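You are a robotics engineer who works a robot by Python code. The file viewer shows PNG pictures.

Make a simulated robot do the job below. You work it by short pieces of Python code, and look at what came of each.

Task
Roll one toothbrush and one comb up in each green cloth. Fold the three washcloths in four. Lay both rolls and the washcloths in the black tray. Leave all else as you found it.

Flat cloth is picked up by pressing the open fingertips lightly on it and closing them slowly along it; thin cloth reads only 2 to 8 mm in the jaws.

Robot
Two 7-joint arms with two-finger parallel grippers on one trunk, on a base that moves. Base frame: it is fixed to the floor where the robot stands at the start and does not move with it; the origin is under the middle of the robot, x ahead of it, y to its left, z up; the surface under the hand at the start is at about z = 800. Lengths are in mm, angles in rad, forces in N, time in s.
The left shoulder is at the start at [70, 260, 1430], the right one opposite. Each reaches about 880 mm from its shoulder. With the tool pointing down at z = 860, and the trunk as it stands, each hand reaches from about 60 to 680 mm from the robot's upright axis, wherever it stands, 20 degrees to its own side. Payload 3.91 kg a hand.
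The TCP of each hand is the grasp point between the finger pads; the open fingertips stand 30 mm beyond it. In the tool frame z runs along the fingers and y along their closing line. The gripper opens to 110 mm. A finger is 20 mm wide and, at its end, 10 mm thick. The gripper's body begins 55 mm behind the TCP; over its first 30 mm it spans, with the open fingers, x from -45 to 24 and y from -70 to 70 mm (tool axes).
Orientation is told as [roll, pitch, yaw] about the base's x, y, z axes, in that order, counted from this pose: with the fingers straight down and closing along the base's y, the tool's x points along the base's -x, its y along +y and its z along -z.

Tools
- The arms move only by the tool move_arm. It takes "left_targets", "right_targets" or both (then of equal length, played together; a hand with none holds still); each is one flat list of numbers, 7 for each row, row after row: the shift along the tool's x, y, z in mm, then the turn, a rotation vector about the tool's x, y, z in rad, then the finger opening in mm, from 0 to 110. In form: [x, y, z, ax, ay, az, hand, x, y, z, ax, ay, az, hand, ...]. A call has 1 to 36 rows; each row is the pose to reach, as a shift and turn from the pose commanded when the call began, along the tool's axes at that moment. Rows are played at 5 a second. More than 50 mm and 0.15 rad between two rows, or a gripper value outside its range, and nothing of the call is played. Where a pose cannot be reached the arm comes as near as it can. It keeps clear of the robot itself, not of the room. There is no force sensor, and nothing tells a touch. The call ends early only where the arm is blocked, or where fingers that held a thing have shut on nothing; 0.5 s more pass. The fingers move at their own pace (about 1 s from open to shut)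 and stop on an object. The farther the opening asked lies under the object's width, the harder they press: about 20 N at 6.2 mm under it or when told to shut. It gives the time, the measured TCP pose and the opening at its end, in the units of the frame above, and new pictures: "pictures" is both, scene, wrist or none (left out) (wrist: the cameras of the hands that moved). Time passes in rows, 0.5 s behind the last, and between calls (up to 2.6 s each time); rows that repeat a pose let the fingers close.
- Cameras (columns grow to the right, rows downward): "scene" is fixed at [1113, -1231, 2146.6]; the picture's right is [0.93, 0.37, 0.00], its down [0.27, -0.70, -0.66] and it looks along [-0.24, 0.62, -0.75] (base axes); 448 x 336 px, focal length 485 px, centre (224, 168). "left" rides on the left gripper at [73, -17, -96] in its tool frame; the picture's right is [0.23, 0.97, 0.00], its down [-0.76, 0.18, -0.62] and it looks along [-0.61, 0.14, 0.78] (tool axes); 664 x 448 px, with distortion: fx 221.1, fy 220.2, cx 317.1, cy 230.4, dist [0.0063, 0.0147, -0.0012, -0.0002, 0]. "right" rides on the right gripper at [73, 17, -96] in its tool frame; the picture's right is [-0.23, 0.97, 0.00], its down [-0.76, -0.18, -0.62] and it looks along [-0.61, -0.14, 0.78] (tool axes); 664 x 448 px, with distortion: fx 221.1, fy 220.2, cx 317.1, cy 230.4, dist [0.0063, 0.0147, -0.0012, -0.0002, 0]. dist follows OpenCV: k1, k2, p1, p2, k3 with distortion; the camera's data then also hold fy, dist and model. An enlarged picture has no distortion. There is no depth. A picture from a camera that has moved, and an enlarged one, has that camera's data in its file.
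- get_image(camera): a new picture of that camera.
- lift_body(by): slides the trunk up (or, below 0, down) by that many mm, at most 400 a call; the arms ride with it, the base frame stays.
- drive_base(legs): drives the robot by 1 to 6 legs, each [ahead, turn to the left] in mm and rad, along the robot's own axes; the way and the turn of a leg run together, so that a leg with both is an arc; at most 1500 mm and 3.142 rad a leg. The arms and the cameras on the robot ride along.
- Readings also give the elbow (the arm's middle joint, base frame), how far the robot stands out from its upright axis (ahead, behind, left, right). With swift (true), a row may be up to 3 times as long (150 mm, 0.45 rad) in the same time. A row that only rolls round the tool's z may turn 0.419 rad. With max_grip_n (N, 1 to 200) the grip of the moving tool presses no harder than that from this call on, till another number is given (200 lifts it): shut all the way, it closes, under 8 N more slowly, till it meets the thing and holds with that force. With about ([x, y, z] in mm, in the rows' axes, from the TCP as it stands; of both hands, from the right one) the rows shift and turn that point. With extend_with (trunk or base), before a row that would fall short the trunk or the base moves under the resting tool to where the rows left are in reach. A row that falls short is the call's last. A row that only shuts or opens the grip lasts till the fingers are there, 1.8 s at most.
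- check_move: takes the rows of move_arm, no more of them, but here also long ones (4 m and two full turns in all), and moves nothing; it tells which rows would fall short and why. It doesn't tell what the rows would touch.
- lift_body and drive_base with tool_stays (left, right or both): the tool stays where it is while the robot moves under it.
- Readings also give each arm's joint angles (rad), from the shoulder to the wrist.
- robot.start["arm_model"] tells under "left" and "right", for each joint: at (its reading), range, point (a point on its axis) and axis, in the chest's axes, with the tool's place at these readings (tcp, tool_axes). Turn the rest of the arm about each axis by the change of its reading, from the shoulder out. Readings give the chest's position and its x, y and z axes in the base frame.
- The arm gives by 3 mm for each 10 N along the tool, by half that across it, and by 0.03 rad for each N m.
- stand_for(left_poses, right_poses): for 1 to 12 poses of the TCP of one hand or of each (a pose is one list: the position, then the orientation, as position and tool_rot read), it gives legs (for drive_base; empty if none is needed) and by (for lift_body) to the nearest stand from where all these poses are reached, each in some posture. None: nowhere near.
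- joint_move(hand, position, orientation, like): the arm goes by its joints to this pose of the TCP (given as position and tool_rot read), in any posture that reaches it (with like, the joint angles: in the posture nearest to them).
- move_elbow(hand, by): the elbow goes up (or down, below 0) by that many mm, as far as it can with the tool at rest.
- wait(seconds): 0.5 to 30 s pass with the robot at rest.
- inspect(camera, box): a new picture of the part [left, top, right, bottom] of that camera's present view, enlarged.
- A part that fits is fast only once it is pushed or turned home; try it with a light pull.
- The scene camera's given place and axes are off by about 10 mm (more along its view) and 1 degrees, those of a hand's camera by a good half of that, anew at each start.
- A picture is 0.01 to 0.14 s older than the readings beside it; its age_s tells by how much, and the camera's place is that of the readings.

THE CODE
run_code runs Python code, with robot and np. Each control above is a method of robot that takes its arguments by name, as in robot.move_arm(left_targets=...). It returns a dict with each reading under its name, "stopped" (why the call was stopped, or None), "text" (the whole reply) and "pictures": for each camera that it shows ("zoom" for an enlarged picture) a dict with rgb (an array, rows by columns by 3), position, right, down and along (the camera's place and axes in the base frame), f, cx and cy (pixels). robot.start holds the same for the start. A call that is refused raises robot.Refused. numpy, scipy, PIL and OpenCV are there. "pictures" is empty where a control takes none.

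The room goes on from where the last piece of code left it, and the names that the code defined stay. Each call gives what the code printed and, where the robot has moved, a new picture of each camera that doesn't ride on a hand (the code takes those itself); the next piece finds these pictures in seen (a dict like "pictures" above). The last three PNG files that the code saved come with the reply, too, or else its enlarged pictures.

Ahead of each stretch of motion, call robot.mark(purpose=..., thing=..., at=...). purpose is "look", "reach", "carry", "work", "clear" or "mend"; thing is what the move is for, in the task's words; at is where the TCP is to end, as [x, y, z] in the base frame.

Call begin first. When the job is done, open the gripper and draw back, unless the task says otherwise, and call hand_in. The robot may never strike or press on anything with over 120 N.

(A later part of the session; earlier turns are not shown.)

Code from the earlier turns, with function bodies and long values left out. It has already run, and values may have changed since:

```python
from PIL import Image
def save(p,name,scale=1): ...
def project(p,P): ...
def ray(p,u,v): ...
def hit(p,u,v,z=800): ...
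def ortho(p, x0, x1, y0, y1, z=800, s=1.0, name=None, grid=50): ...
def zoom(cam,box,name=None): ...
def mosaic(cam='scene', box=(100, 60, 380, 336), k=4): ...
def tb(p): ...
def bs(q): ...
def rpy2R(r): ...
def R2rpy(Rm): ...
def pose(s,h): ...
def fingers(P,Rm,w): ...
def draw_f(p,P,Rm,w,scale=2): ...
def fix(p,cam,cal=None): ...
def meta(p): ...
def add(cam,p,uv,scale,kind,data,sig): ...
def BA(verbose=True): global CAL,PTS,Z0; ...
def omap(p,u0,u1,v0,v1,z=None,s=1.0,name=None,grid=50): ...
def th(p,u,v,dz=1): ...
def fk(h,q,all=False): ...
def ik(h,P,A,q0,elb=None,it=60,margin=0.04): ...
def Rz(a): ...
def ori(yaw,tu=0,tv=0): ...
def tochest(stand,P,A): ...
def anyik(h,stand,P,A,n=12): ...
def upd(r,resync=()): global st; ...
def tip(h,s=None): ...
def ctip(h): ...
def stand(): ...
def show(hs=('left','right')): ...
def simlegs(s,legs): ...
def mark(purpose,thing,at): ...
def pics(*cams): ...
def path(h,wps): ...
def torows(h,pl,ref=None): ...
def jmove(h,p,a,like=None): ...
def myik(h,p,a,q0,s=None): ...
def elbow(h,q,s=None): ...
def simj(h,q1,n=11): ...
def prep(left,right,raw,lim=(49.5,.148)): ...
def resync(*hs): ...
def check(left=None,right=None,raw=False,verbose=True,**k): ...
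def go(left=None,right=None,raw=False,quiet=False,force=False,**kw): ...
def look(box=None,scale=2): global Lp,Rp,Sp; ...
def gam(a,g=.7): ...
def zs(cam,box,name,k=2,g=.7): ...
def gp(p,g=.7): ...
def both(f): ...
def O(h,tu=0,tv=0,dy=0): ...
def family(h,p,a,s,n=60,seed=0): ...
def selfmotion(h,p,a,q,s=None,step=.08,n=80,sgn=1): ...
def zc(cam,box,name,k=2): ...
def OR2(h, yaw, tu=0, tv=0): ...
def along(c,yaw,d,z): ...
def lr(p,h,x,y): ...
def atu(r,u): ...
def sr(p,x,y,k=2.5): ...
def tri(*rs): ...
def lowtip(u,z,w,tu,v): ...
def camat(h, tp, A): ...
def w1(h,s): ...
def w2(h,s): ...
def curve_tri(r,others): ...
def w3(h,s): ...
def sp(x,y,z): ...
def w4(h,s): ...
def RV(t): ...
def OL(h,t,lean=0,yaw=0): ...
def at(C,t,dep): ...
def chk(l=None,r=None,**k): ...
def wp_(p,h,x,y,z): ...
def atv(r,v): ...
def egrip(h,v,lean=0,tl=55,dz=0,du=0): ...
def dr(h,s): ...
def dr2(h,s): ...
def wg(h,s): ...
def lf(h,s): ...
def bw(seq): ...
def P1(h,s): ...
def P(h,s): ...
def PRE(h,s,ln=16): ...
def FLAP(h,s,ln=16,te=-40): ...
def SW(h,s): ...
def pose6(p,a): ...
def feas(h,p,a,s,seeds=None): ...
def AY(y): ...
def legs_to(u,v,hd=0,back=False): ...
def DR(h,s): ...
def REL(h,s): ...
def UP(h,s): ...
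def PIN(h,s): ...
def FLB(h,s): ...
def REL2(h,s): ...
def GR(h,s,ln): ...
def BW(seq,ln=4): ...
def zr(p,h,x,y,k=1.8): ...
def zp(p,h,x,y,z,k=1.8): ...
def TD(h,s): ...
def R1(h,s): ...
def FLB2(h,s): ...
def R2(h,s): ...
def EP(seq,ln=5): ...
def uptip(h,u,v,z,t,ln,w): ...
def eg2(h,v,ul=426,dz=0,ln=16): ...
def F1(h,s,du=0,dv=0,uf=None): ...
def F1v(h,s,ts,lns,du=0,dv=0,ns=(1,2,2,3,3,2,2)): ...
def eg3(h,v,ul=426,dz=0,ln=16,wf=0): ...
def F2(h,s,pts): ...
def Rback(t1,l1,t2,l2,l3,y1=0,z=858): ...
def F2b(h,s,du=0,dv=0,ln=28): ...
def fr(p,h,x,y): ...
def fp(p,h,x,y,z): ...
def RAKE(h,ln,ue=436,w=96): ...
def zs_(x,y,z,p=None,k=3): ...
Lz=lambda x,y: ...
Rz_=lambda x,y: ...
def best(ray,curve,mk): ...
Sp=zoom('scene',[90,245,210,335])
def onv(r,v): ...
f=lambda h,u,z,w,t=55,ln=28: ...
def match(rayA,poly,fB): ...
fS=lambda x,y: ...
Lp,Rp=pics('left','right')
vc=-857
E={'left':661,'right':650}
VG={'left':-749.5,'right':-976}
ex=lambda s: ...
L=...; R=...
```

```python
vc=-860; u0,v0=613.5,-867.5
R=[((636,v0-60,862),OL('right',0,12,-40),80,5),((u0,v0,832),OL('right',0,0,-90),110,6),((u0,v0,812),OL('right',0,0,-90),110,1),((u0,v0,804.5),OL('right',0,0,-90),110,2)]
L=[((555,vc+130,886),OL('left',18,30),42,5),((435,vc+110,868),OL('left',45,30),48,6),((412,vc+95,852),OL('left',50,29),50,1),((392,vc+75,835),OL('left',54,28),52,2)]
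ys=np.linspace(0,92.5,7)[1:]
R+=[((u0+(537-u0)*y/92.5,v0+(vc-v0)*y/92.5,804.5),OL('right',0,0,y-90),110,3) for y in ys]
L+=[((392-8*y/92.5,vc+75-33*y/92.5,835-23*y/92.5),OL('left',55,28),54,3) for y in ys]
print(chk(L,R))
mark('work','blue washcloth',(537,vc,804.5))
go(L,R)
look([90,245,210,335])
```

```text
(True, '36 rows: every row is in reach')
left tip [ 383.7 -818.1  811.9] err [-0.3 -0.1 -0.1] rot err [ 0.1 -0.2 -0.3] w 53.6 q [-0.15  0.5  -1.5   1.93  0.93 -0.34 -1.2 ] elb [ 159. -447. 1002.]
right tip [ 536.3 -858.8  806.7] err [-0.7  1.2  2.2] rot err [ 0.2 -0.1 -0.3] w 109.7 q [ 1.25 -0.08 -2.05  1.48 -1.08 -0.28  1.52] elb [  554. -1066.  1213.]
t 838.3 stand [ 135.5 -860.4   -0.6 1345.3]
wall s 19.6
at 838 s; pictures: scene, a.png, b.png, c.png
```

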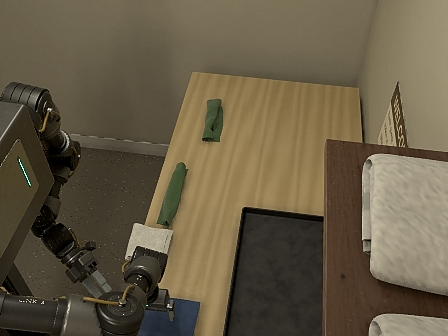

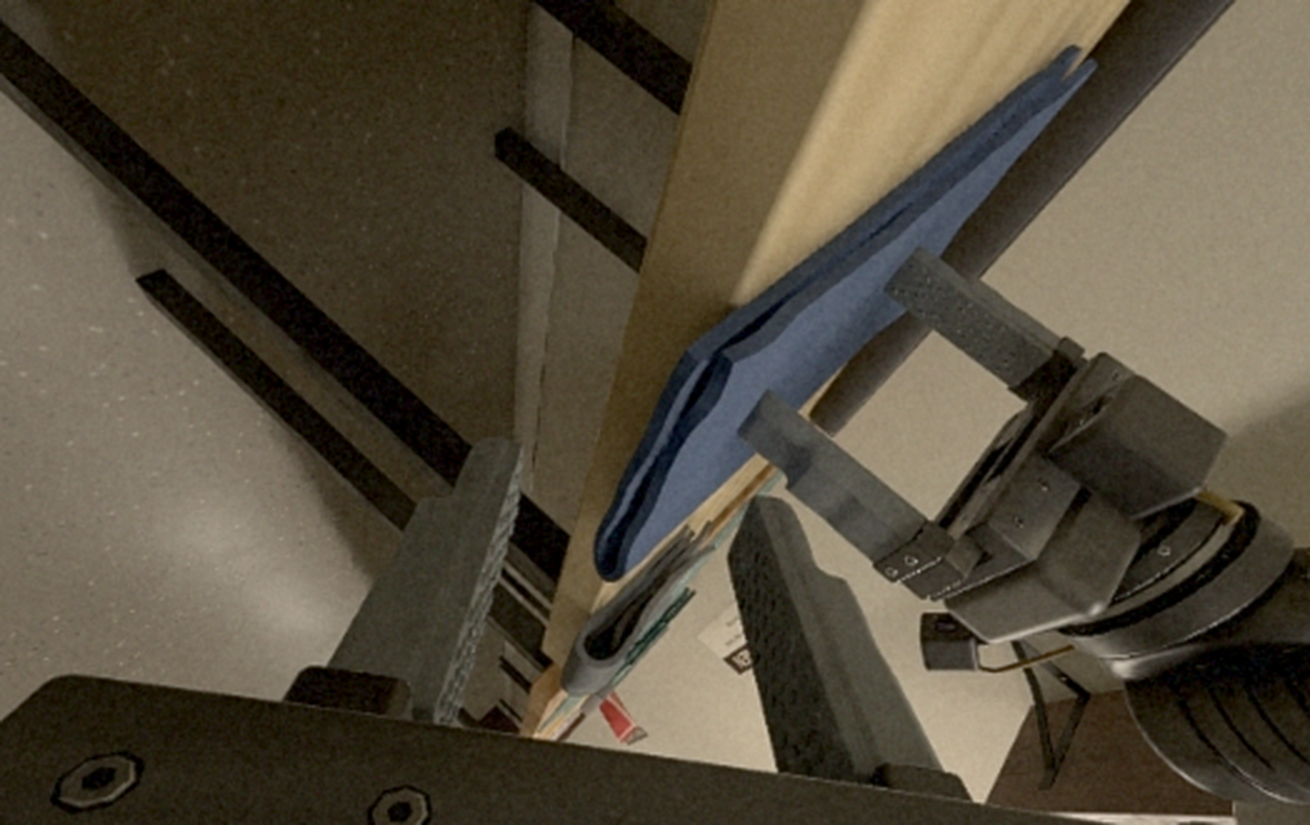

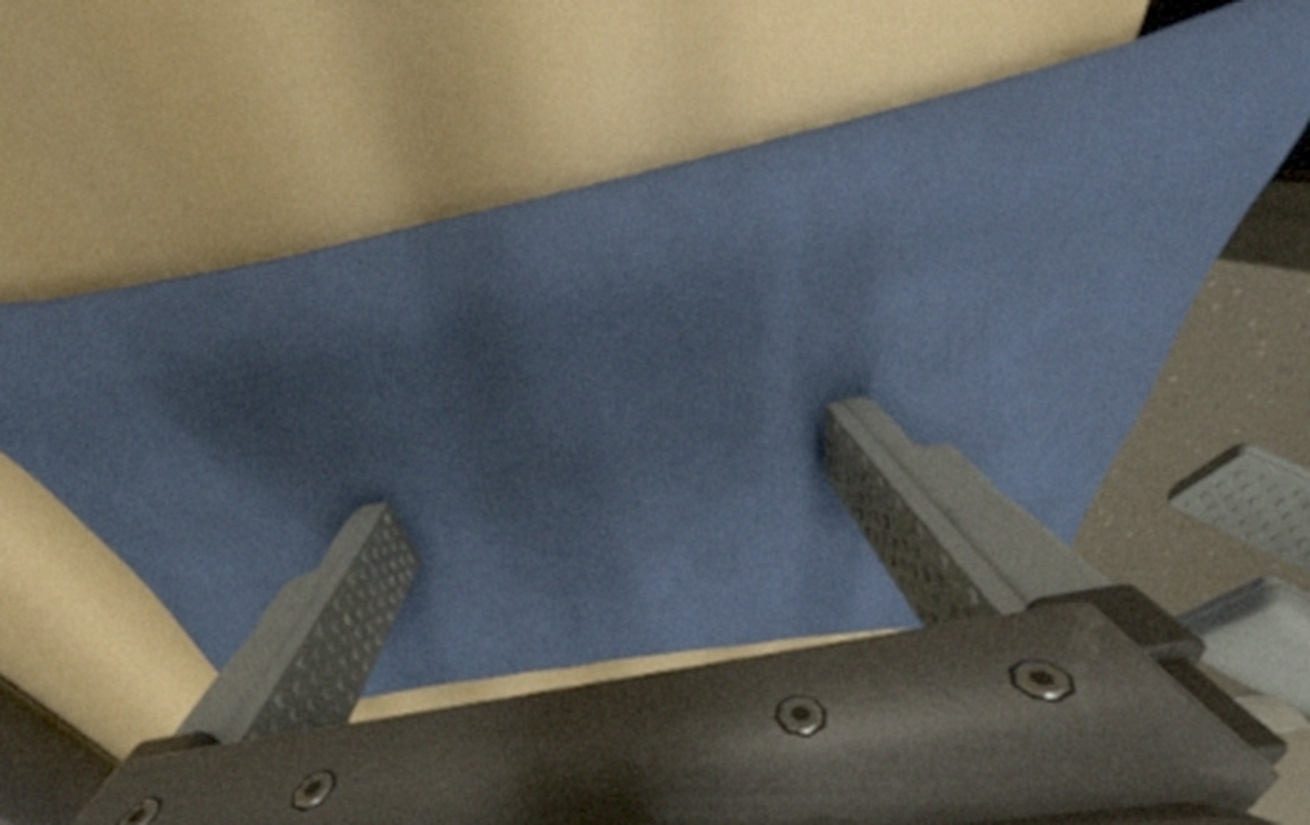

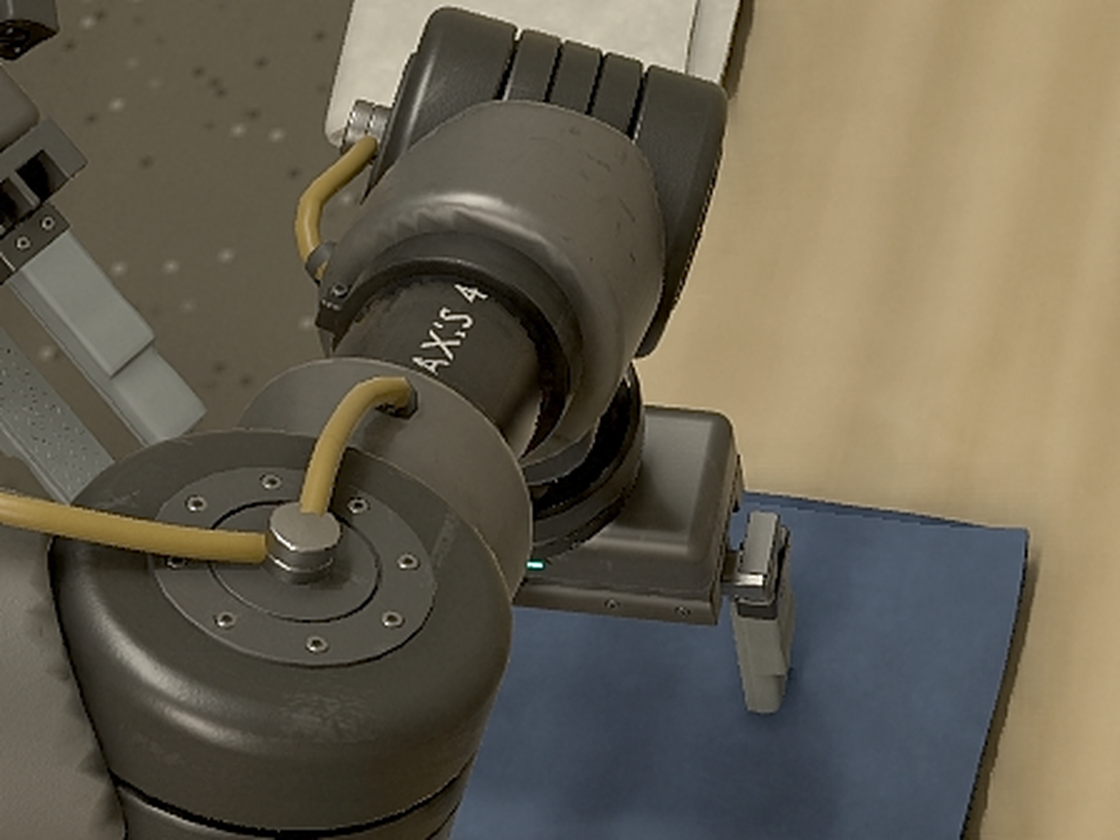

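```python
print('far',sp(1028,530,807.5),sp(967,835,807.5),'side',sp(746,493,803.5),'fold side',wp_(Rp,'right',0,303,810),wp_(Rp,'right',1130,42,810),'near',[wp_(Rp,'right',*p,806) for p in ((1300,140),(1080,530))])
VG={'left':-818,'right':-902}
R=[((535,vc-2,832),OL('right',0,6,5),104,2),((492,vc-28,860),OL('right',10,28,10),70,4),((420,vc-46,860),OL('right',35,32,5),54,4),((384,vc-43,822),OL('right',55,28),50,4)]+eg3('right',VG['right'],ul=424,ln=28)+[f('right',424,805,0)+(1,)]
L=[((384,-818,812),OL('left',55,28),54,2),((384,-818,812),OL('left',55,28),54,4),((384,-818,812),OL('left',55,28),52,4),((385,-818,812),OL('left',55,28),50,4)]+eg3('left',VG['left'],ul=424,ln=28)+[f('left',424,805,0)+(1,)]
print(chk(L,R))
mark('reach','blue washcloth',(424,vc,805))
go(L,R,max_grip_n=14)
look([90,245,210,335])
```

```text
far [ 668.8 -795.5  807.5] [ 667.9 -896.9  807.5] side [ 576.2 -794.3  803.5] fold side [ 642.5 -923.2  810. ] [ 439.1 -921.   810. ] near [array([ 403.6, -900.5,  806. ]), array([ 411.9, -819.8,  806. ])]
(True, '24 rows: every row is in reach')
left tip [ 423.8 -818.7  804.9] err [-0.2 -0.7 -0.1] rot err [ 0.  -0.4 -0.2] w 6.0 q [-0.06  0.5  -1.49  1.89  0.87 -0.39 -1.11] elb [ 190. -448.  999.]
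right tip [ 422.5 -901.1  806.6] err [-1.5  0.9  1.6] rot err [ 0.2 -0.3  0.2] w 5.7 q [ 0.17  0.48 -1.85  1.87  1.11 -0.48 -1.02] elb [  252. -1269.  1000.]
t 843.5 stand [ 135.5 -860.6   -0.6 1345.5]
wall s 8.5
at 844 s; pictures: scene, a.png, b.png, c.png
```

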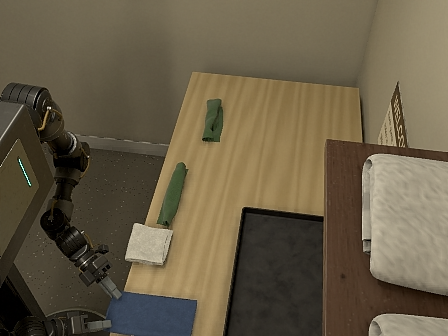

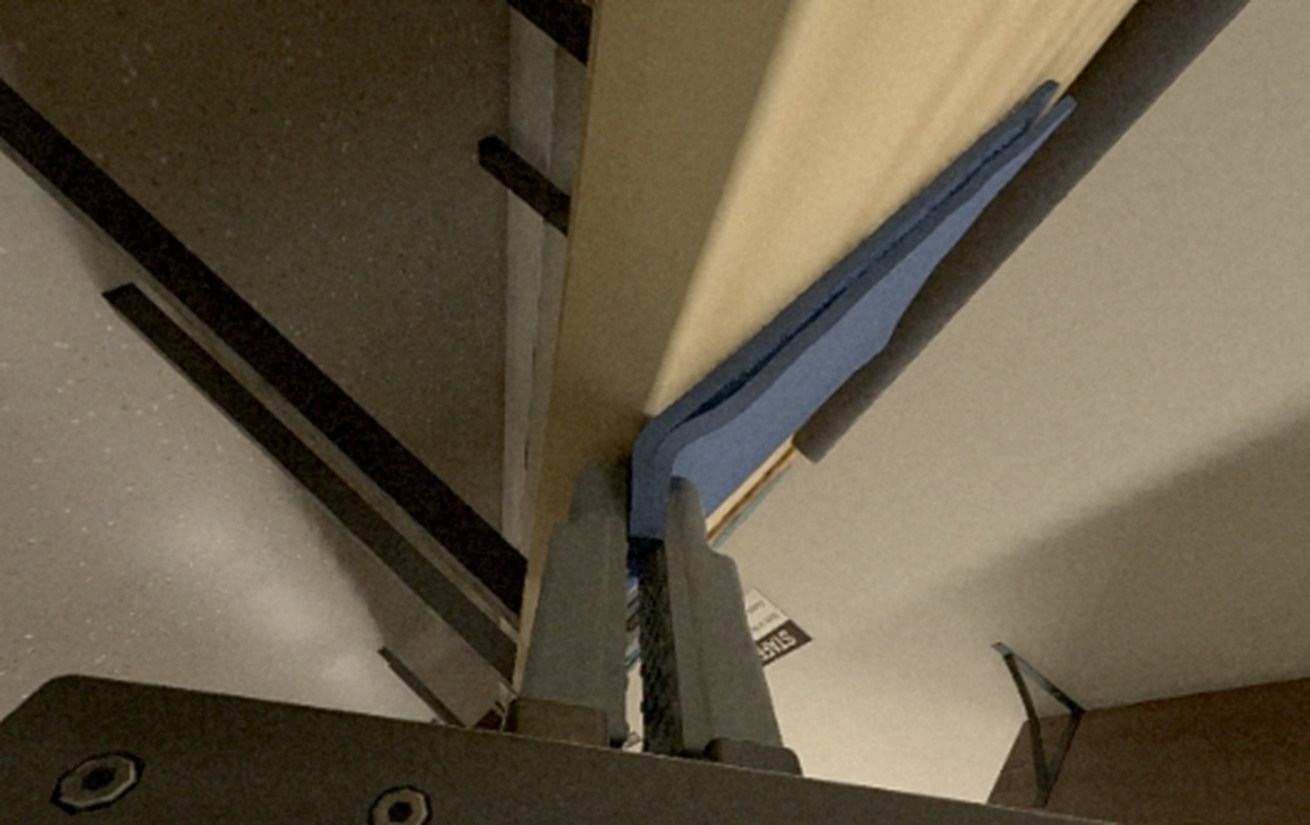

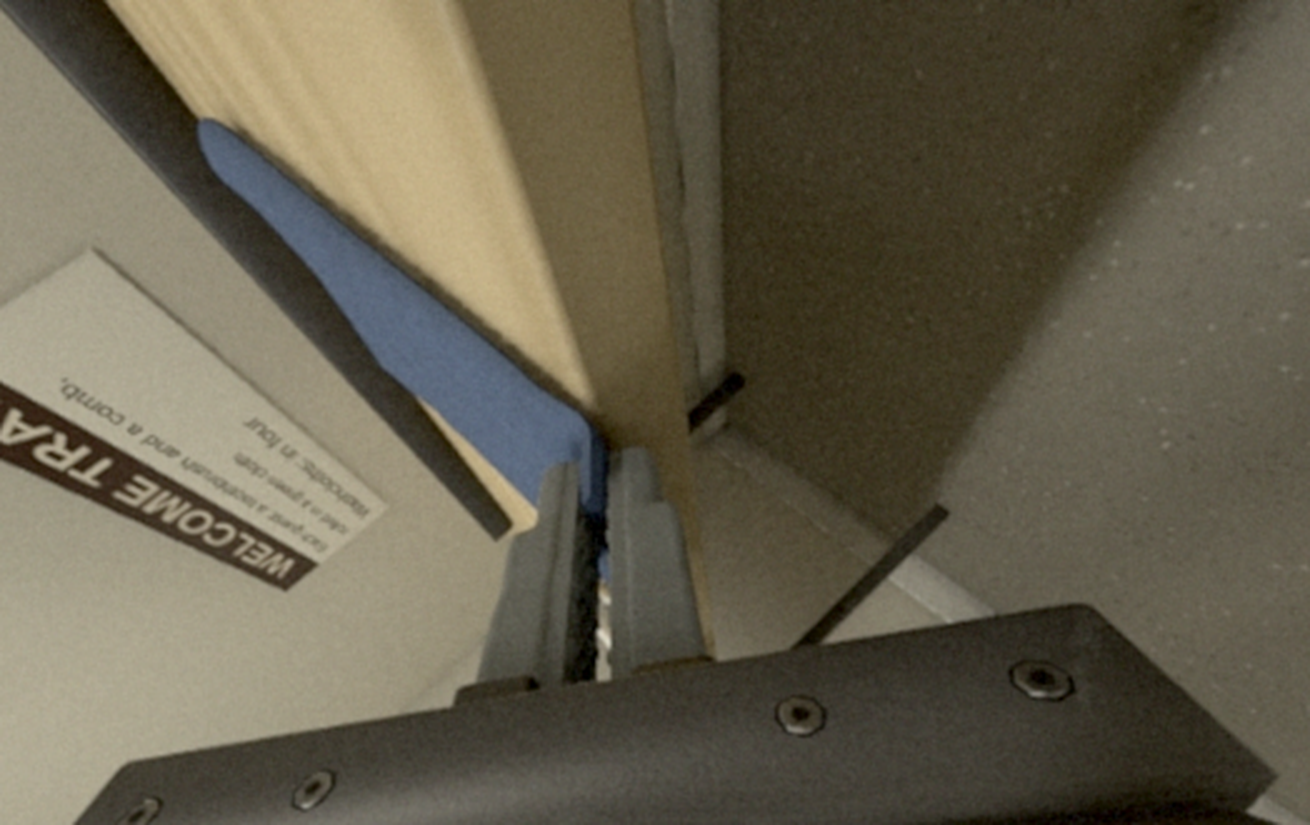

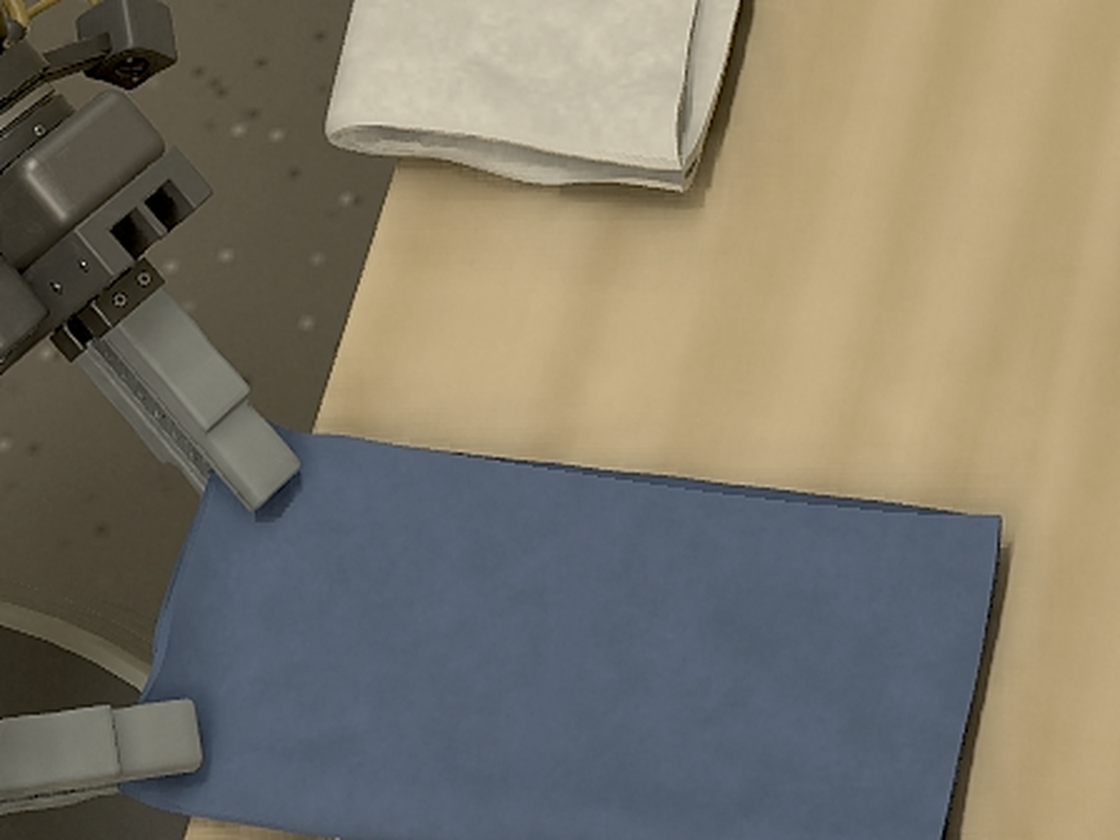

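```python
print('far',sp(1000,518,807.5),sp(942,835,807.5))
L,R=both(lambda h,s:F2b(h,s,du=1,dv=-1))
print(chk(L,R))
mark('work','blue washcloth',(632,vc,829))
go(L,R)
mark('clear','blue washcloth',(640,vc,880))
L,R=both(lambda h,s:[((635,VG[h]-1,831),OL(h,-20,28),26,3),((650,VG[h]-1+2*s,856),OL(h,-16,28),32,2),((636,VG[h]+8*s,884),OL(h,-6,28),40,2)])
go(L,R)
look([90,245,210,335])
```

```text
far [ 659.2 -792.8  807.5] [ 660.3 -898.   807.5]
(True, '15 rows: every row is in reach')
left tip [ 632.3 -819.5  828.8] err [ 0.3 -0.5 -0.2] rot err [-0.3 -0.2 -0.3] w 6.0 q [ 1.05  0.2  -1.46  0.93 -1.21  0.19  0.72] elb [ 538. -558. 1162.]
right tip [ 632.  -903.2  828.7] err [ 0.  -0.2 -0.3] rot err [-0.1 -0.2  0.1] w 5.5 q [ 1.17  0.19 -1.79  1.01 -0.97  0.4   0.92] elb [  548. -1166.  1193.]
t 847.7 stand [ 135.9 -860.4   -0.6 1345.9]
wall s 20.1
left tip [ 635.7 -809.7  884.3] err [-0.3  0.3  0.3] rot err [-0.1 -0.2  0.2] w 39.5 q [ 1.06  0.41 -1.38  1.46 -1.13 -0.1   0.92] elb [ 526. -482. 1174.]
right tip [ 635.2 -909.8  884.1] err [-0.8  0.2  0.1] rot err [-0.2  0.   0.1] w 40.3 q [ 1.24  0.38 -1.72  1.47 -0.9   0.05  1.05] elb [  544. -1236.  1222.]
t 849.8 stand [ 135.3 -860.4   -0.6 1345.2]
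wall s 7.9
at 850 s; pictures: scene, a.png, b.png, c.png
```

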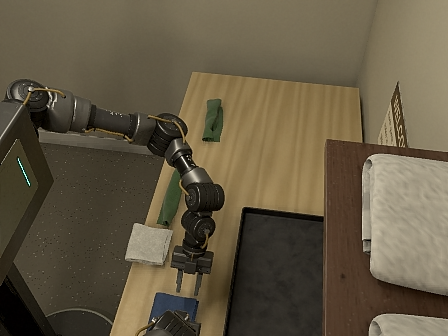

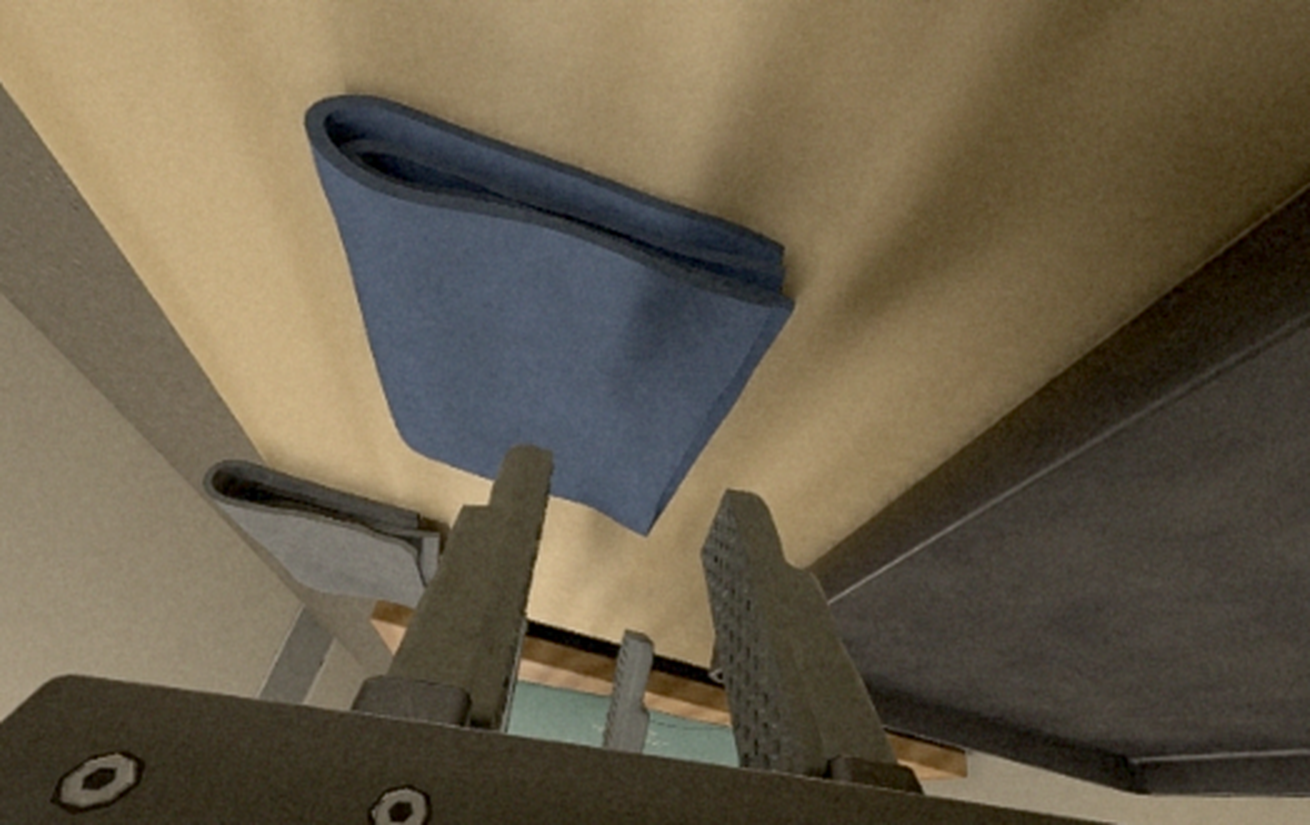

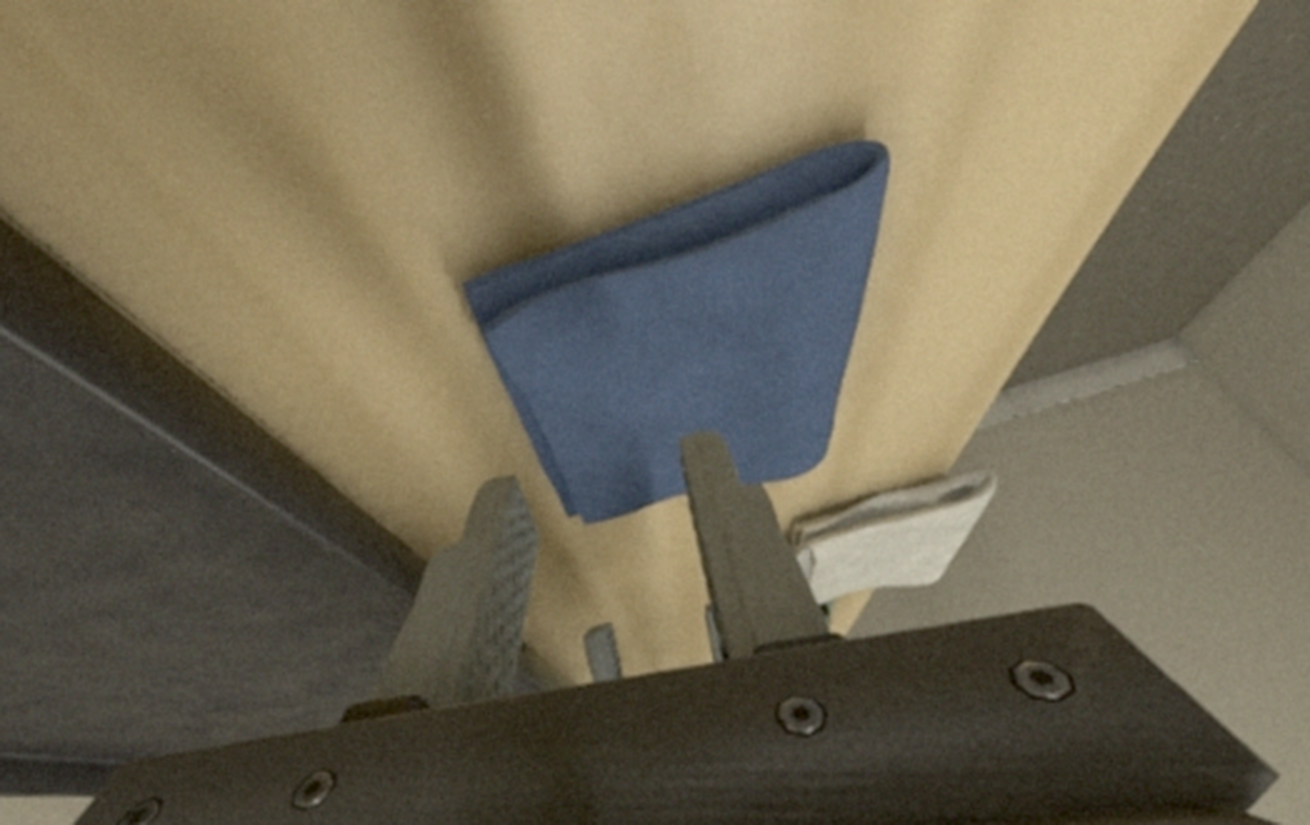

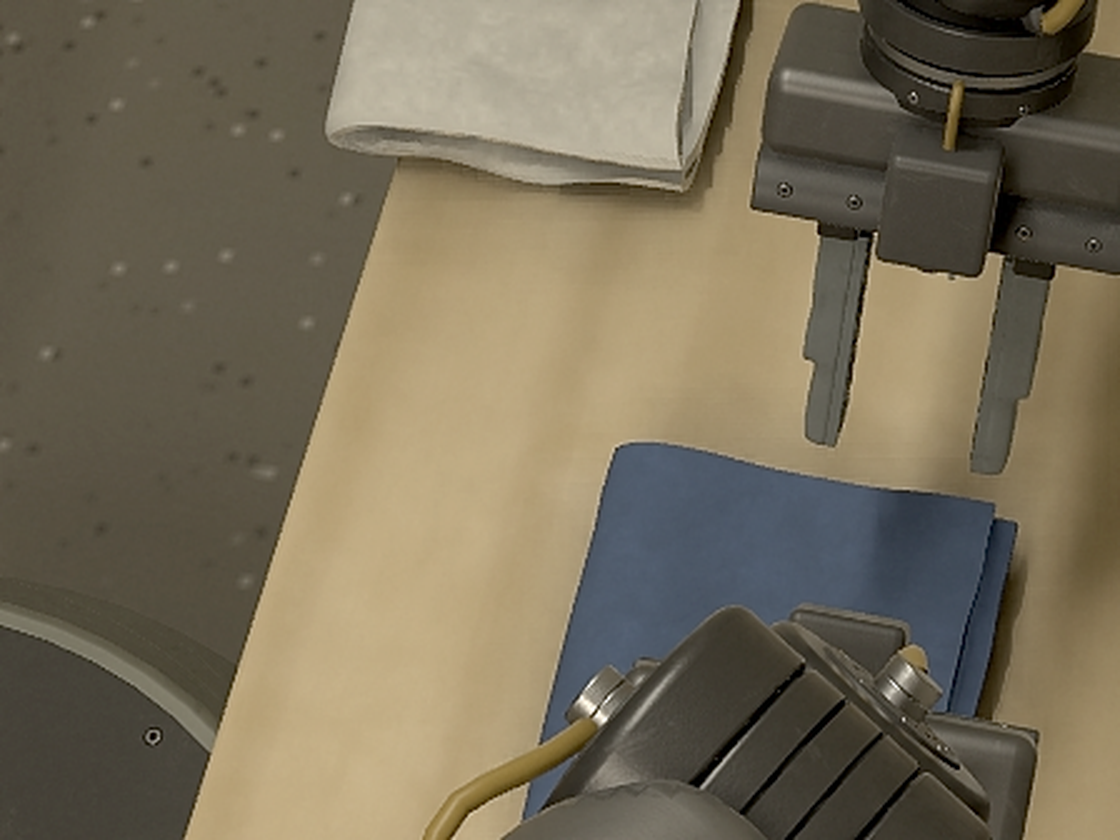

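```python
zt=zs('scene',[225,195,305,255],'a.png',k=2.5,g=.55)
Lp,Rp=pics('left','right')
Image.fromarray(gam(Lp['rgb'],.55)).resize((1328,896),Image.LANCZOS).save('b.png')
Image.fromarray(gam(Rp['rgb'],.55)).resize((1328,896),Image.LANCZOS).save('c.png')
print('blue spine',sp(615,452,815),sp(525,820,815),'far',sp(1017,523,811),wp_(Rp,'right',884,148,812),wp_(Rp,'right',464,287,805))
```

```text
blue spine [ 533.6 -792.1  815. ] [ 535.3 -915.   815. ] far [ 665.3 -795.4  811. ] [ 536.1 -920.7  812. ] [ 660.3 -919.1  805. ]
at 850 s; pictures: a.png, b.png, c.png
```

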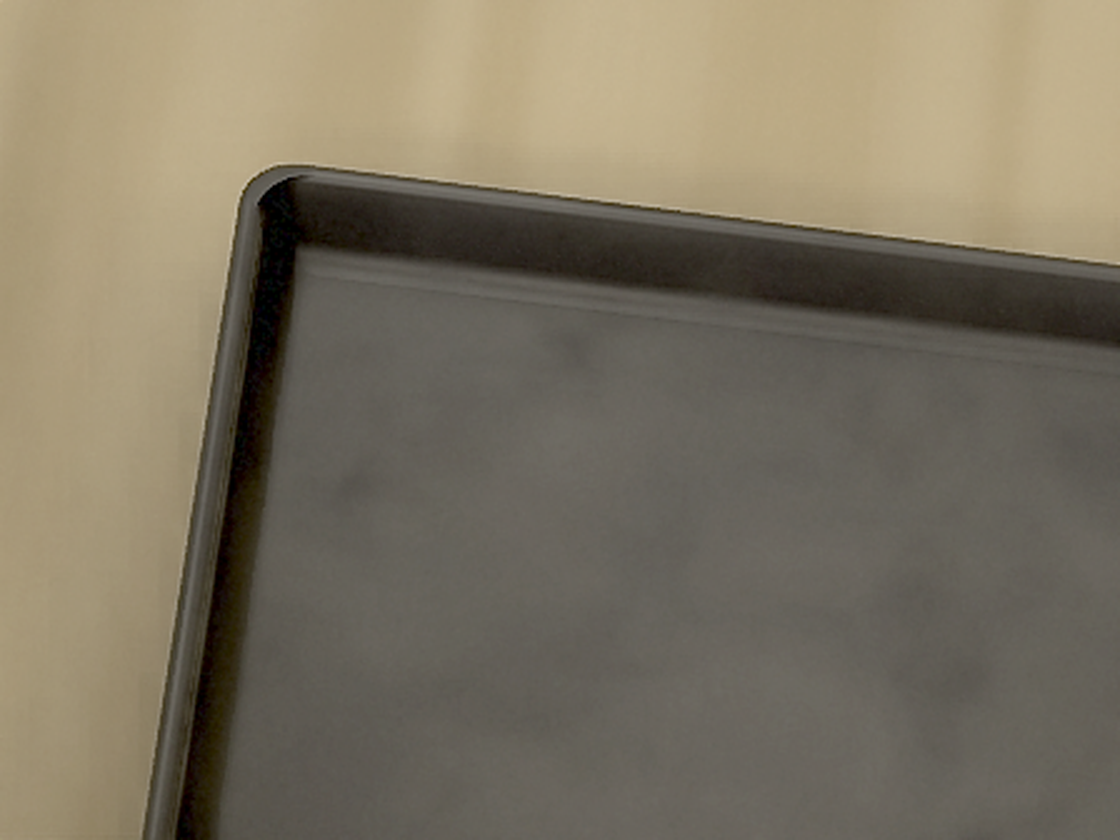

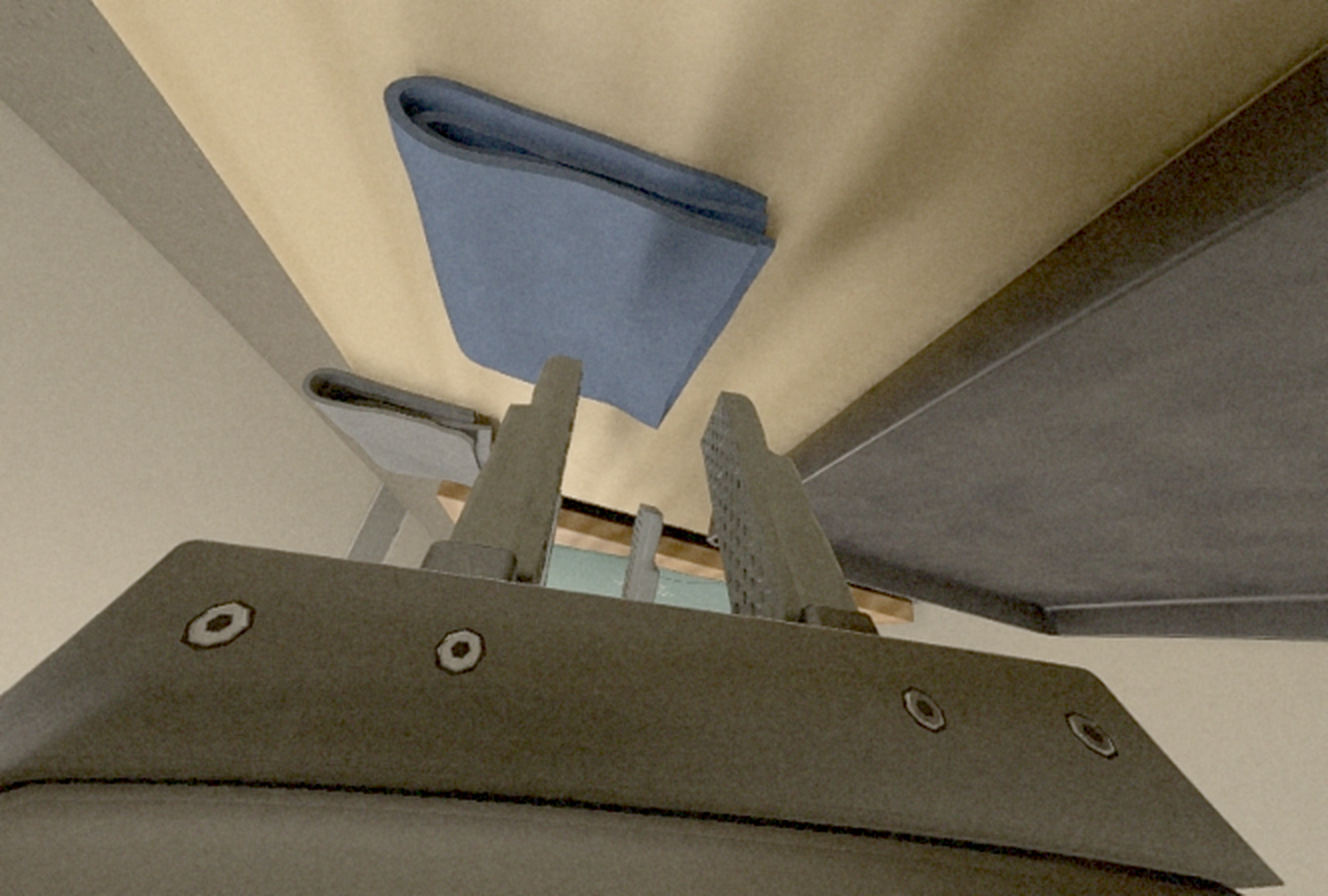

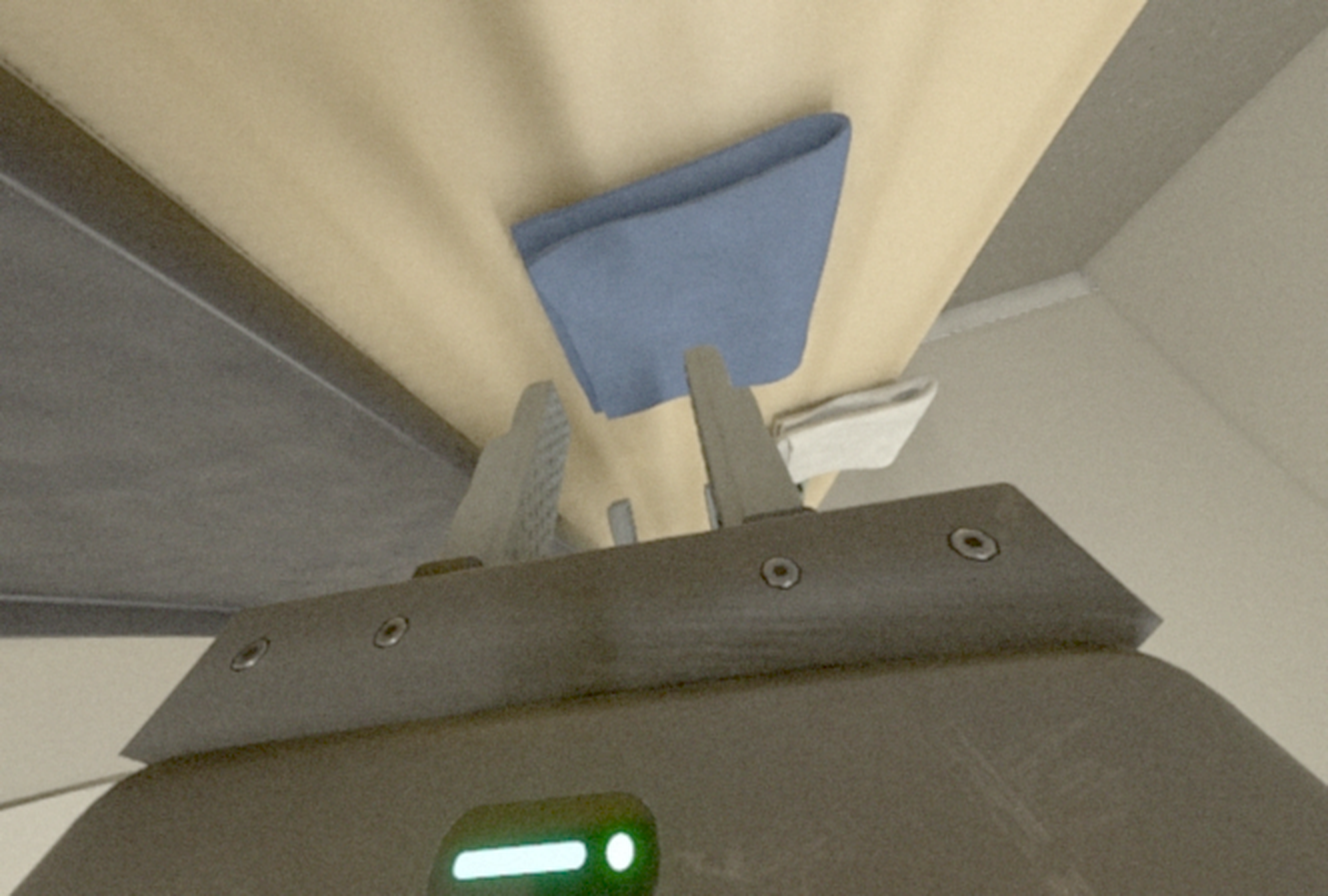

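```python
def onu(r,u): o,d=r; return (o+d*(u-o[0])/d[0]).round(1)
print('base line L',[fp(Lp,'left',*p,799.5) for p in ((1328,42),(1000,292),(790,452))],'R',[fp(Rp,'right',*p,799.5) for p in ((0,58),(300,300),(478,445))])
for z in (822,826,830,834):
    print(z,'rim L',[fp(Lp,'left',*p,z)[:2] for p in ((1200,250),(808,482))],'rim R',fp(Rp,'right',100,232,z)[:2],'scene',zp(zt,'scene',246,215,z,2.5)[:2],zp(zt,'scene',158,830,z,2.5)[:2],zp(zt,'scene',700,219,z,2.5)[:2],'far R corner',fp(Lp,'left',1055,634,z)[:2])
print('floor corner',[zp(zt,'scene',298,275,z,2.5) for z in (802,806)], 'far floor',[fp(Lp,'left',1045,603,z) for z in (802,806)])
S=stand()
for cz in (1346,1270,1200,1150):
    out=[]
    for h,v in (('right',-1005),('left',-850),('left',-700)):
        for (u,z,t) in ((812,815,33),(940,815,33),(980,900,58)):
            out.append(int(feas(h,np.array([u,v,z]),OL(h,t,10),(S[0],S[1],S[2],cz)) is not None))
    print(cz,out)
```

```text
base line L [array([ 752.2, -727.7,  799.5]), array([ 753.9, -796.2,  799.5]), array([ 753.3, -947.2,  799.5])] R [array([ 752.1, -990.8,  799.5]), array([ 753.3, -915.9,  799.5]), array([ 753.3, -776.1,  799.5])]
822 rim L [array([ 764.6, -756. ]), array([ 763.8, -940.3])] rim R [ 760.6 -966. ] scene [ 755.  -449.8] [ 755.6 -625.6] [ 864.8 -434.5] far R corner [ 1148.6 -1112.1]
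826 rim L [array([ 760.4, -754.1]), array([ 759.6, -933. ])] rim R [ 756.8 -967.7] scene [ 755.2 -452.8] [ 755.8 -628.1] [ 864.7 -437.5] far R corner [ 1133.  -1099.6]
830 rim L [array([ 756.3, -752.3]), array([ 755.5, -925.7])] rim R [ 753.1 -969.4] scene [ 755.4 -455.8] [ 756.  -630.6] [ 864.5 -440.6] far R corner [ 1117.3 -1087.2]
834 rim L [array([ 752.1, -750.5]), array([ 751.3, -918.4])] rim R [ 749.3 -971.1] scene [ 755.6 -458.9] [ 756.2 -633.1] [ 864.4 -443.7] far R corner [ 1101.7 -1074.8]
floor corner [array([ 768.8, -451.1,  802. ]), array([ 768.9, -454.1,  806. ])] far floor [array([ 1108.8, -1084. ,   802. ]), array([ 1096.3, -1073.9,   806. ])]
1346 [1, 0, 1, 1, 0, 0, 1, 0, 1]
1270 [1, 1, 1, 1, 0, 1, 1, 1, 1]
1200 [1, 1, 1, 1, 1, 1, 1, 1, 1]
1150 [1, 1, 1, 1, 1, 1, 1, 1, 1]
at 850 s; pictures: none, as the robot has not moved
```

```python
for cz in (1346,1290,1250,1220):
    out=[]
    for h,v,u,z,t,ln in (('right',-857,424,805,55,20),('right',-857,390,800,55,20),('left',-625,424,805,55,15),('left',-625,390,800,55,15),('right',-1086,424,805,55,15),('right',-1086,390,800,55,15),('right',-990,945,815,33,8),('right',-990,985,900,55,8),('right',-990,1010,940,55,8),('left',-850,812,815,33,12)):
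        q=feas(h,np.array([u,v,z]),OL(h,t,ln),(S[0],S[1],S[2],cz)); out.append(None if q is None else (float(q[3]),float(q[4])))
    print(cz,out)
print('white',sp(330,135,812),sp(690,185,806))
zw=zs('scene',[115,215,185,275],'a.png',k=2.5)
print([zp(zw,'scene',*p,z,2.5) for p,z in (((335,125),815),((210,620),812),((888,220),811),((748,705),803))])
```

```text
1346 [(1.74, 1.42), (1.73, 1.42), (1.99, 0.99), (1.97, 1.0), (1.97, 1.24), (1.95, 1.27), None, None, None, (0.95, -0.51)]
1290 [(2.04, -0.47), (1.98, 1.39), (2.21, 0.78), (2.2, 0.71), (2.21, 1.06), (2.2, 0.99), None, (0.69, -0.22), (0.56, -0.29), (1.13, -0.66)]
1250 [(2.14, 1.36), (2.13, 1.39), (2.35, 0.09), (2.35, -0.27), (2.36, 0.55), (2.35, 0.26), (0.2, -0.56), (0.83, -0.3), (0.7, -0.36), (1.22, -0.78)]
1220 [(2.25, 1.35), (2.24, 1.33), (2.45, -0.02), (2.44, 0.14), (2.45, -0.01), (2.45, 0.03), (0.47, -0.66), (0.9, -0.36), (0.77, -0.42), (1.28, -0.86)]
white [ 409.9 -690.3  812. ] [ 533.6 -687.8  806. ]
[array([ 401.3, -555.1,  815. ]), array([ 408.6, -689.8,  812. ]), array([ 536.9, -559.6,  811. ]), array([ 531.8, -688.2,  803. ])]
at 850 s; pictures: a.png
```

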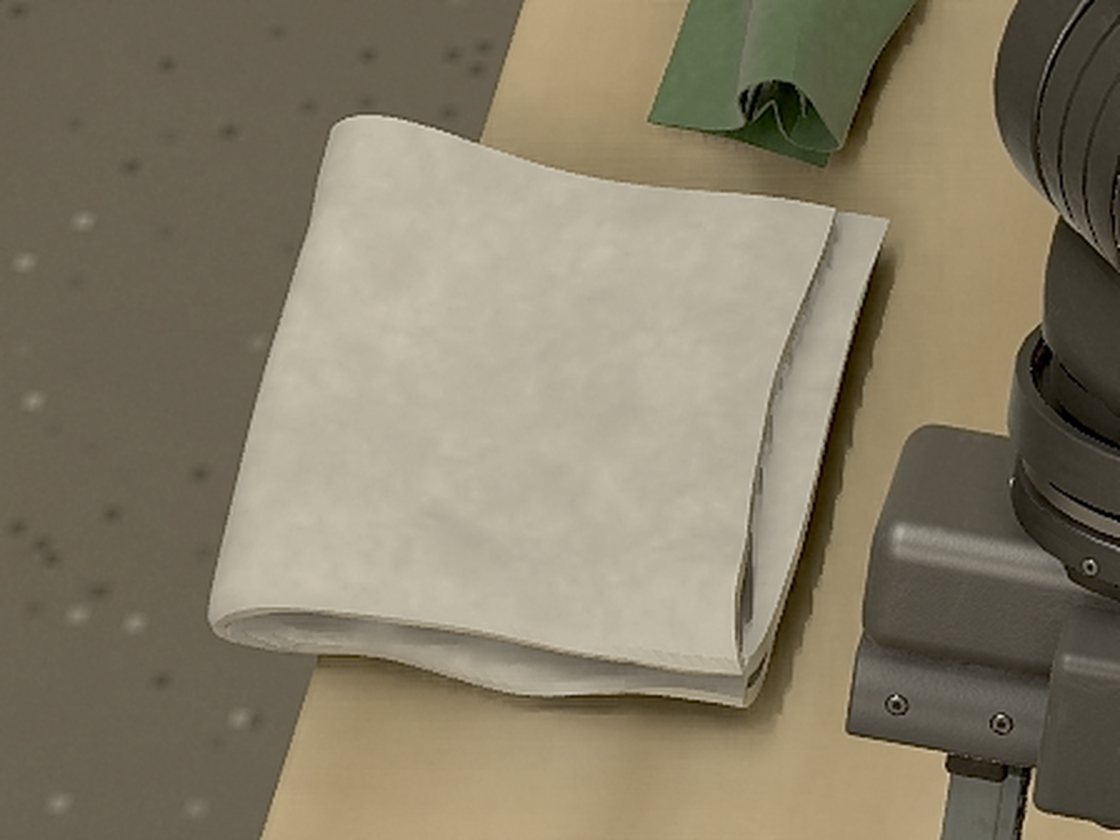

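```python
vb,vw=-857,-623
A=OL('right',0,10)
R=[((612,vb-6,846),A,56,3),((609,vb,820),A,56,1),((609,vb,812.8),A,56,2),((540,vb,812.8),A,56,4),((471,vb,812.8),A,56,4),((471,vb,812.8),A,56,1),((466,vb-3,842),OL('right',4,16),58,2),((405,vb-4,858),OL('right',35,28),60,4),((368,vb,822),OL('right',55,26),60,4),(lowtip(362,778,60,55,vb),OL('right',55,26),60,2)]
L=[((590,-740,892),OL('left',8,28),46,4),((500,-660,890),OL('left',28,26),54,5),((425,-628,862),OL('left',46,20),60,6),((408,vw,835),OL('left',55,18),62,6),uptip('left',440,vw,842,55,18,62)+(6,)]
print(chk(L,R))
mark('reach','blue and white washcloths',(427,vb,808))
go(L,R)
look([90,215,230,335])
```

```text
(True, '29 rows: every row is in reach')
left tip [ 422.1 -623.4  817.4] err [-0.1 -0.4 -0.9] rot err [-0.3  0.1 -0.1] w 62.7 q [-0.27  0.88 -1.25  2.04  0.84 -0.29 -0.97] elb [ 151. -327. 1089.]
right tip [ 378.8 -856.7  802.4] err [-0.4  0.3 -0.1] rot err [0. 0. 0.] w 59.0 q [-0.43  0.27 -1.09  1.85  0.62 -0.27 -1.41] elb [   61. -1195.  1002.]
t 858.6 stand [ 135.7 -860.5   -0.6 1345.6]
wall s 14.4
at 859 s; pictures: scene, a.png, b.png, c.png
```

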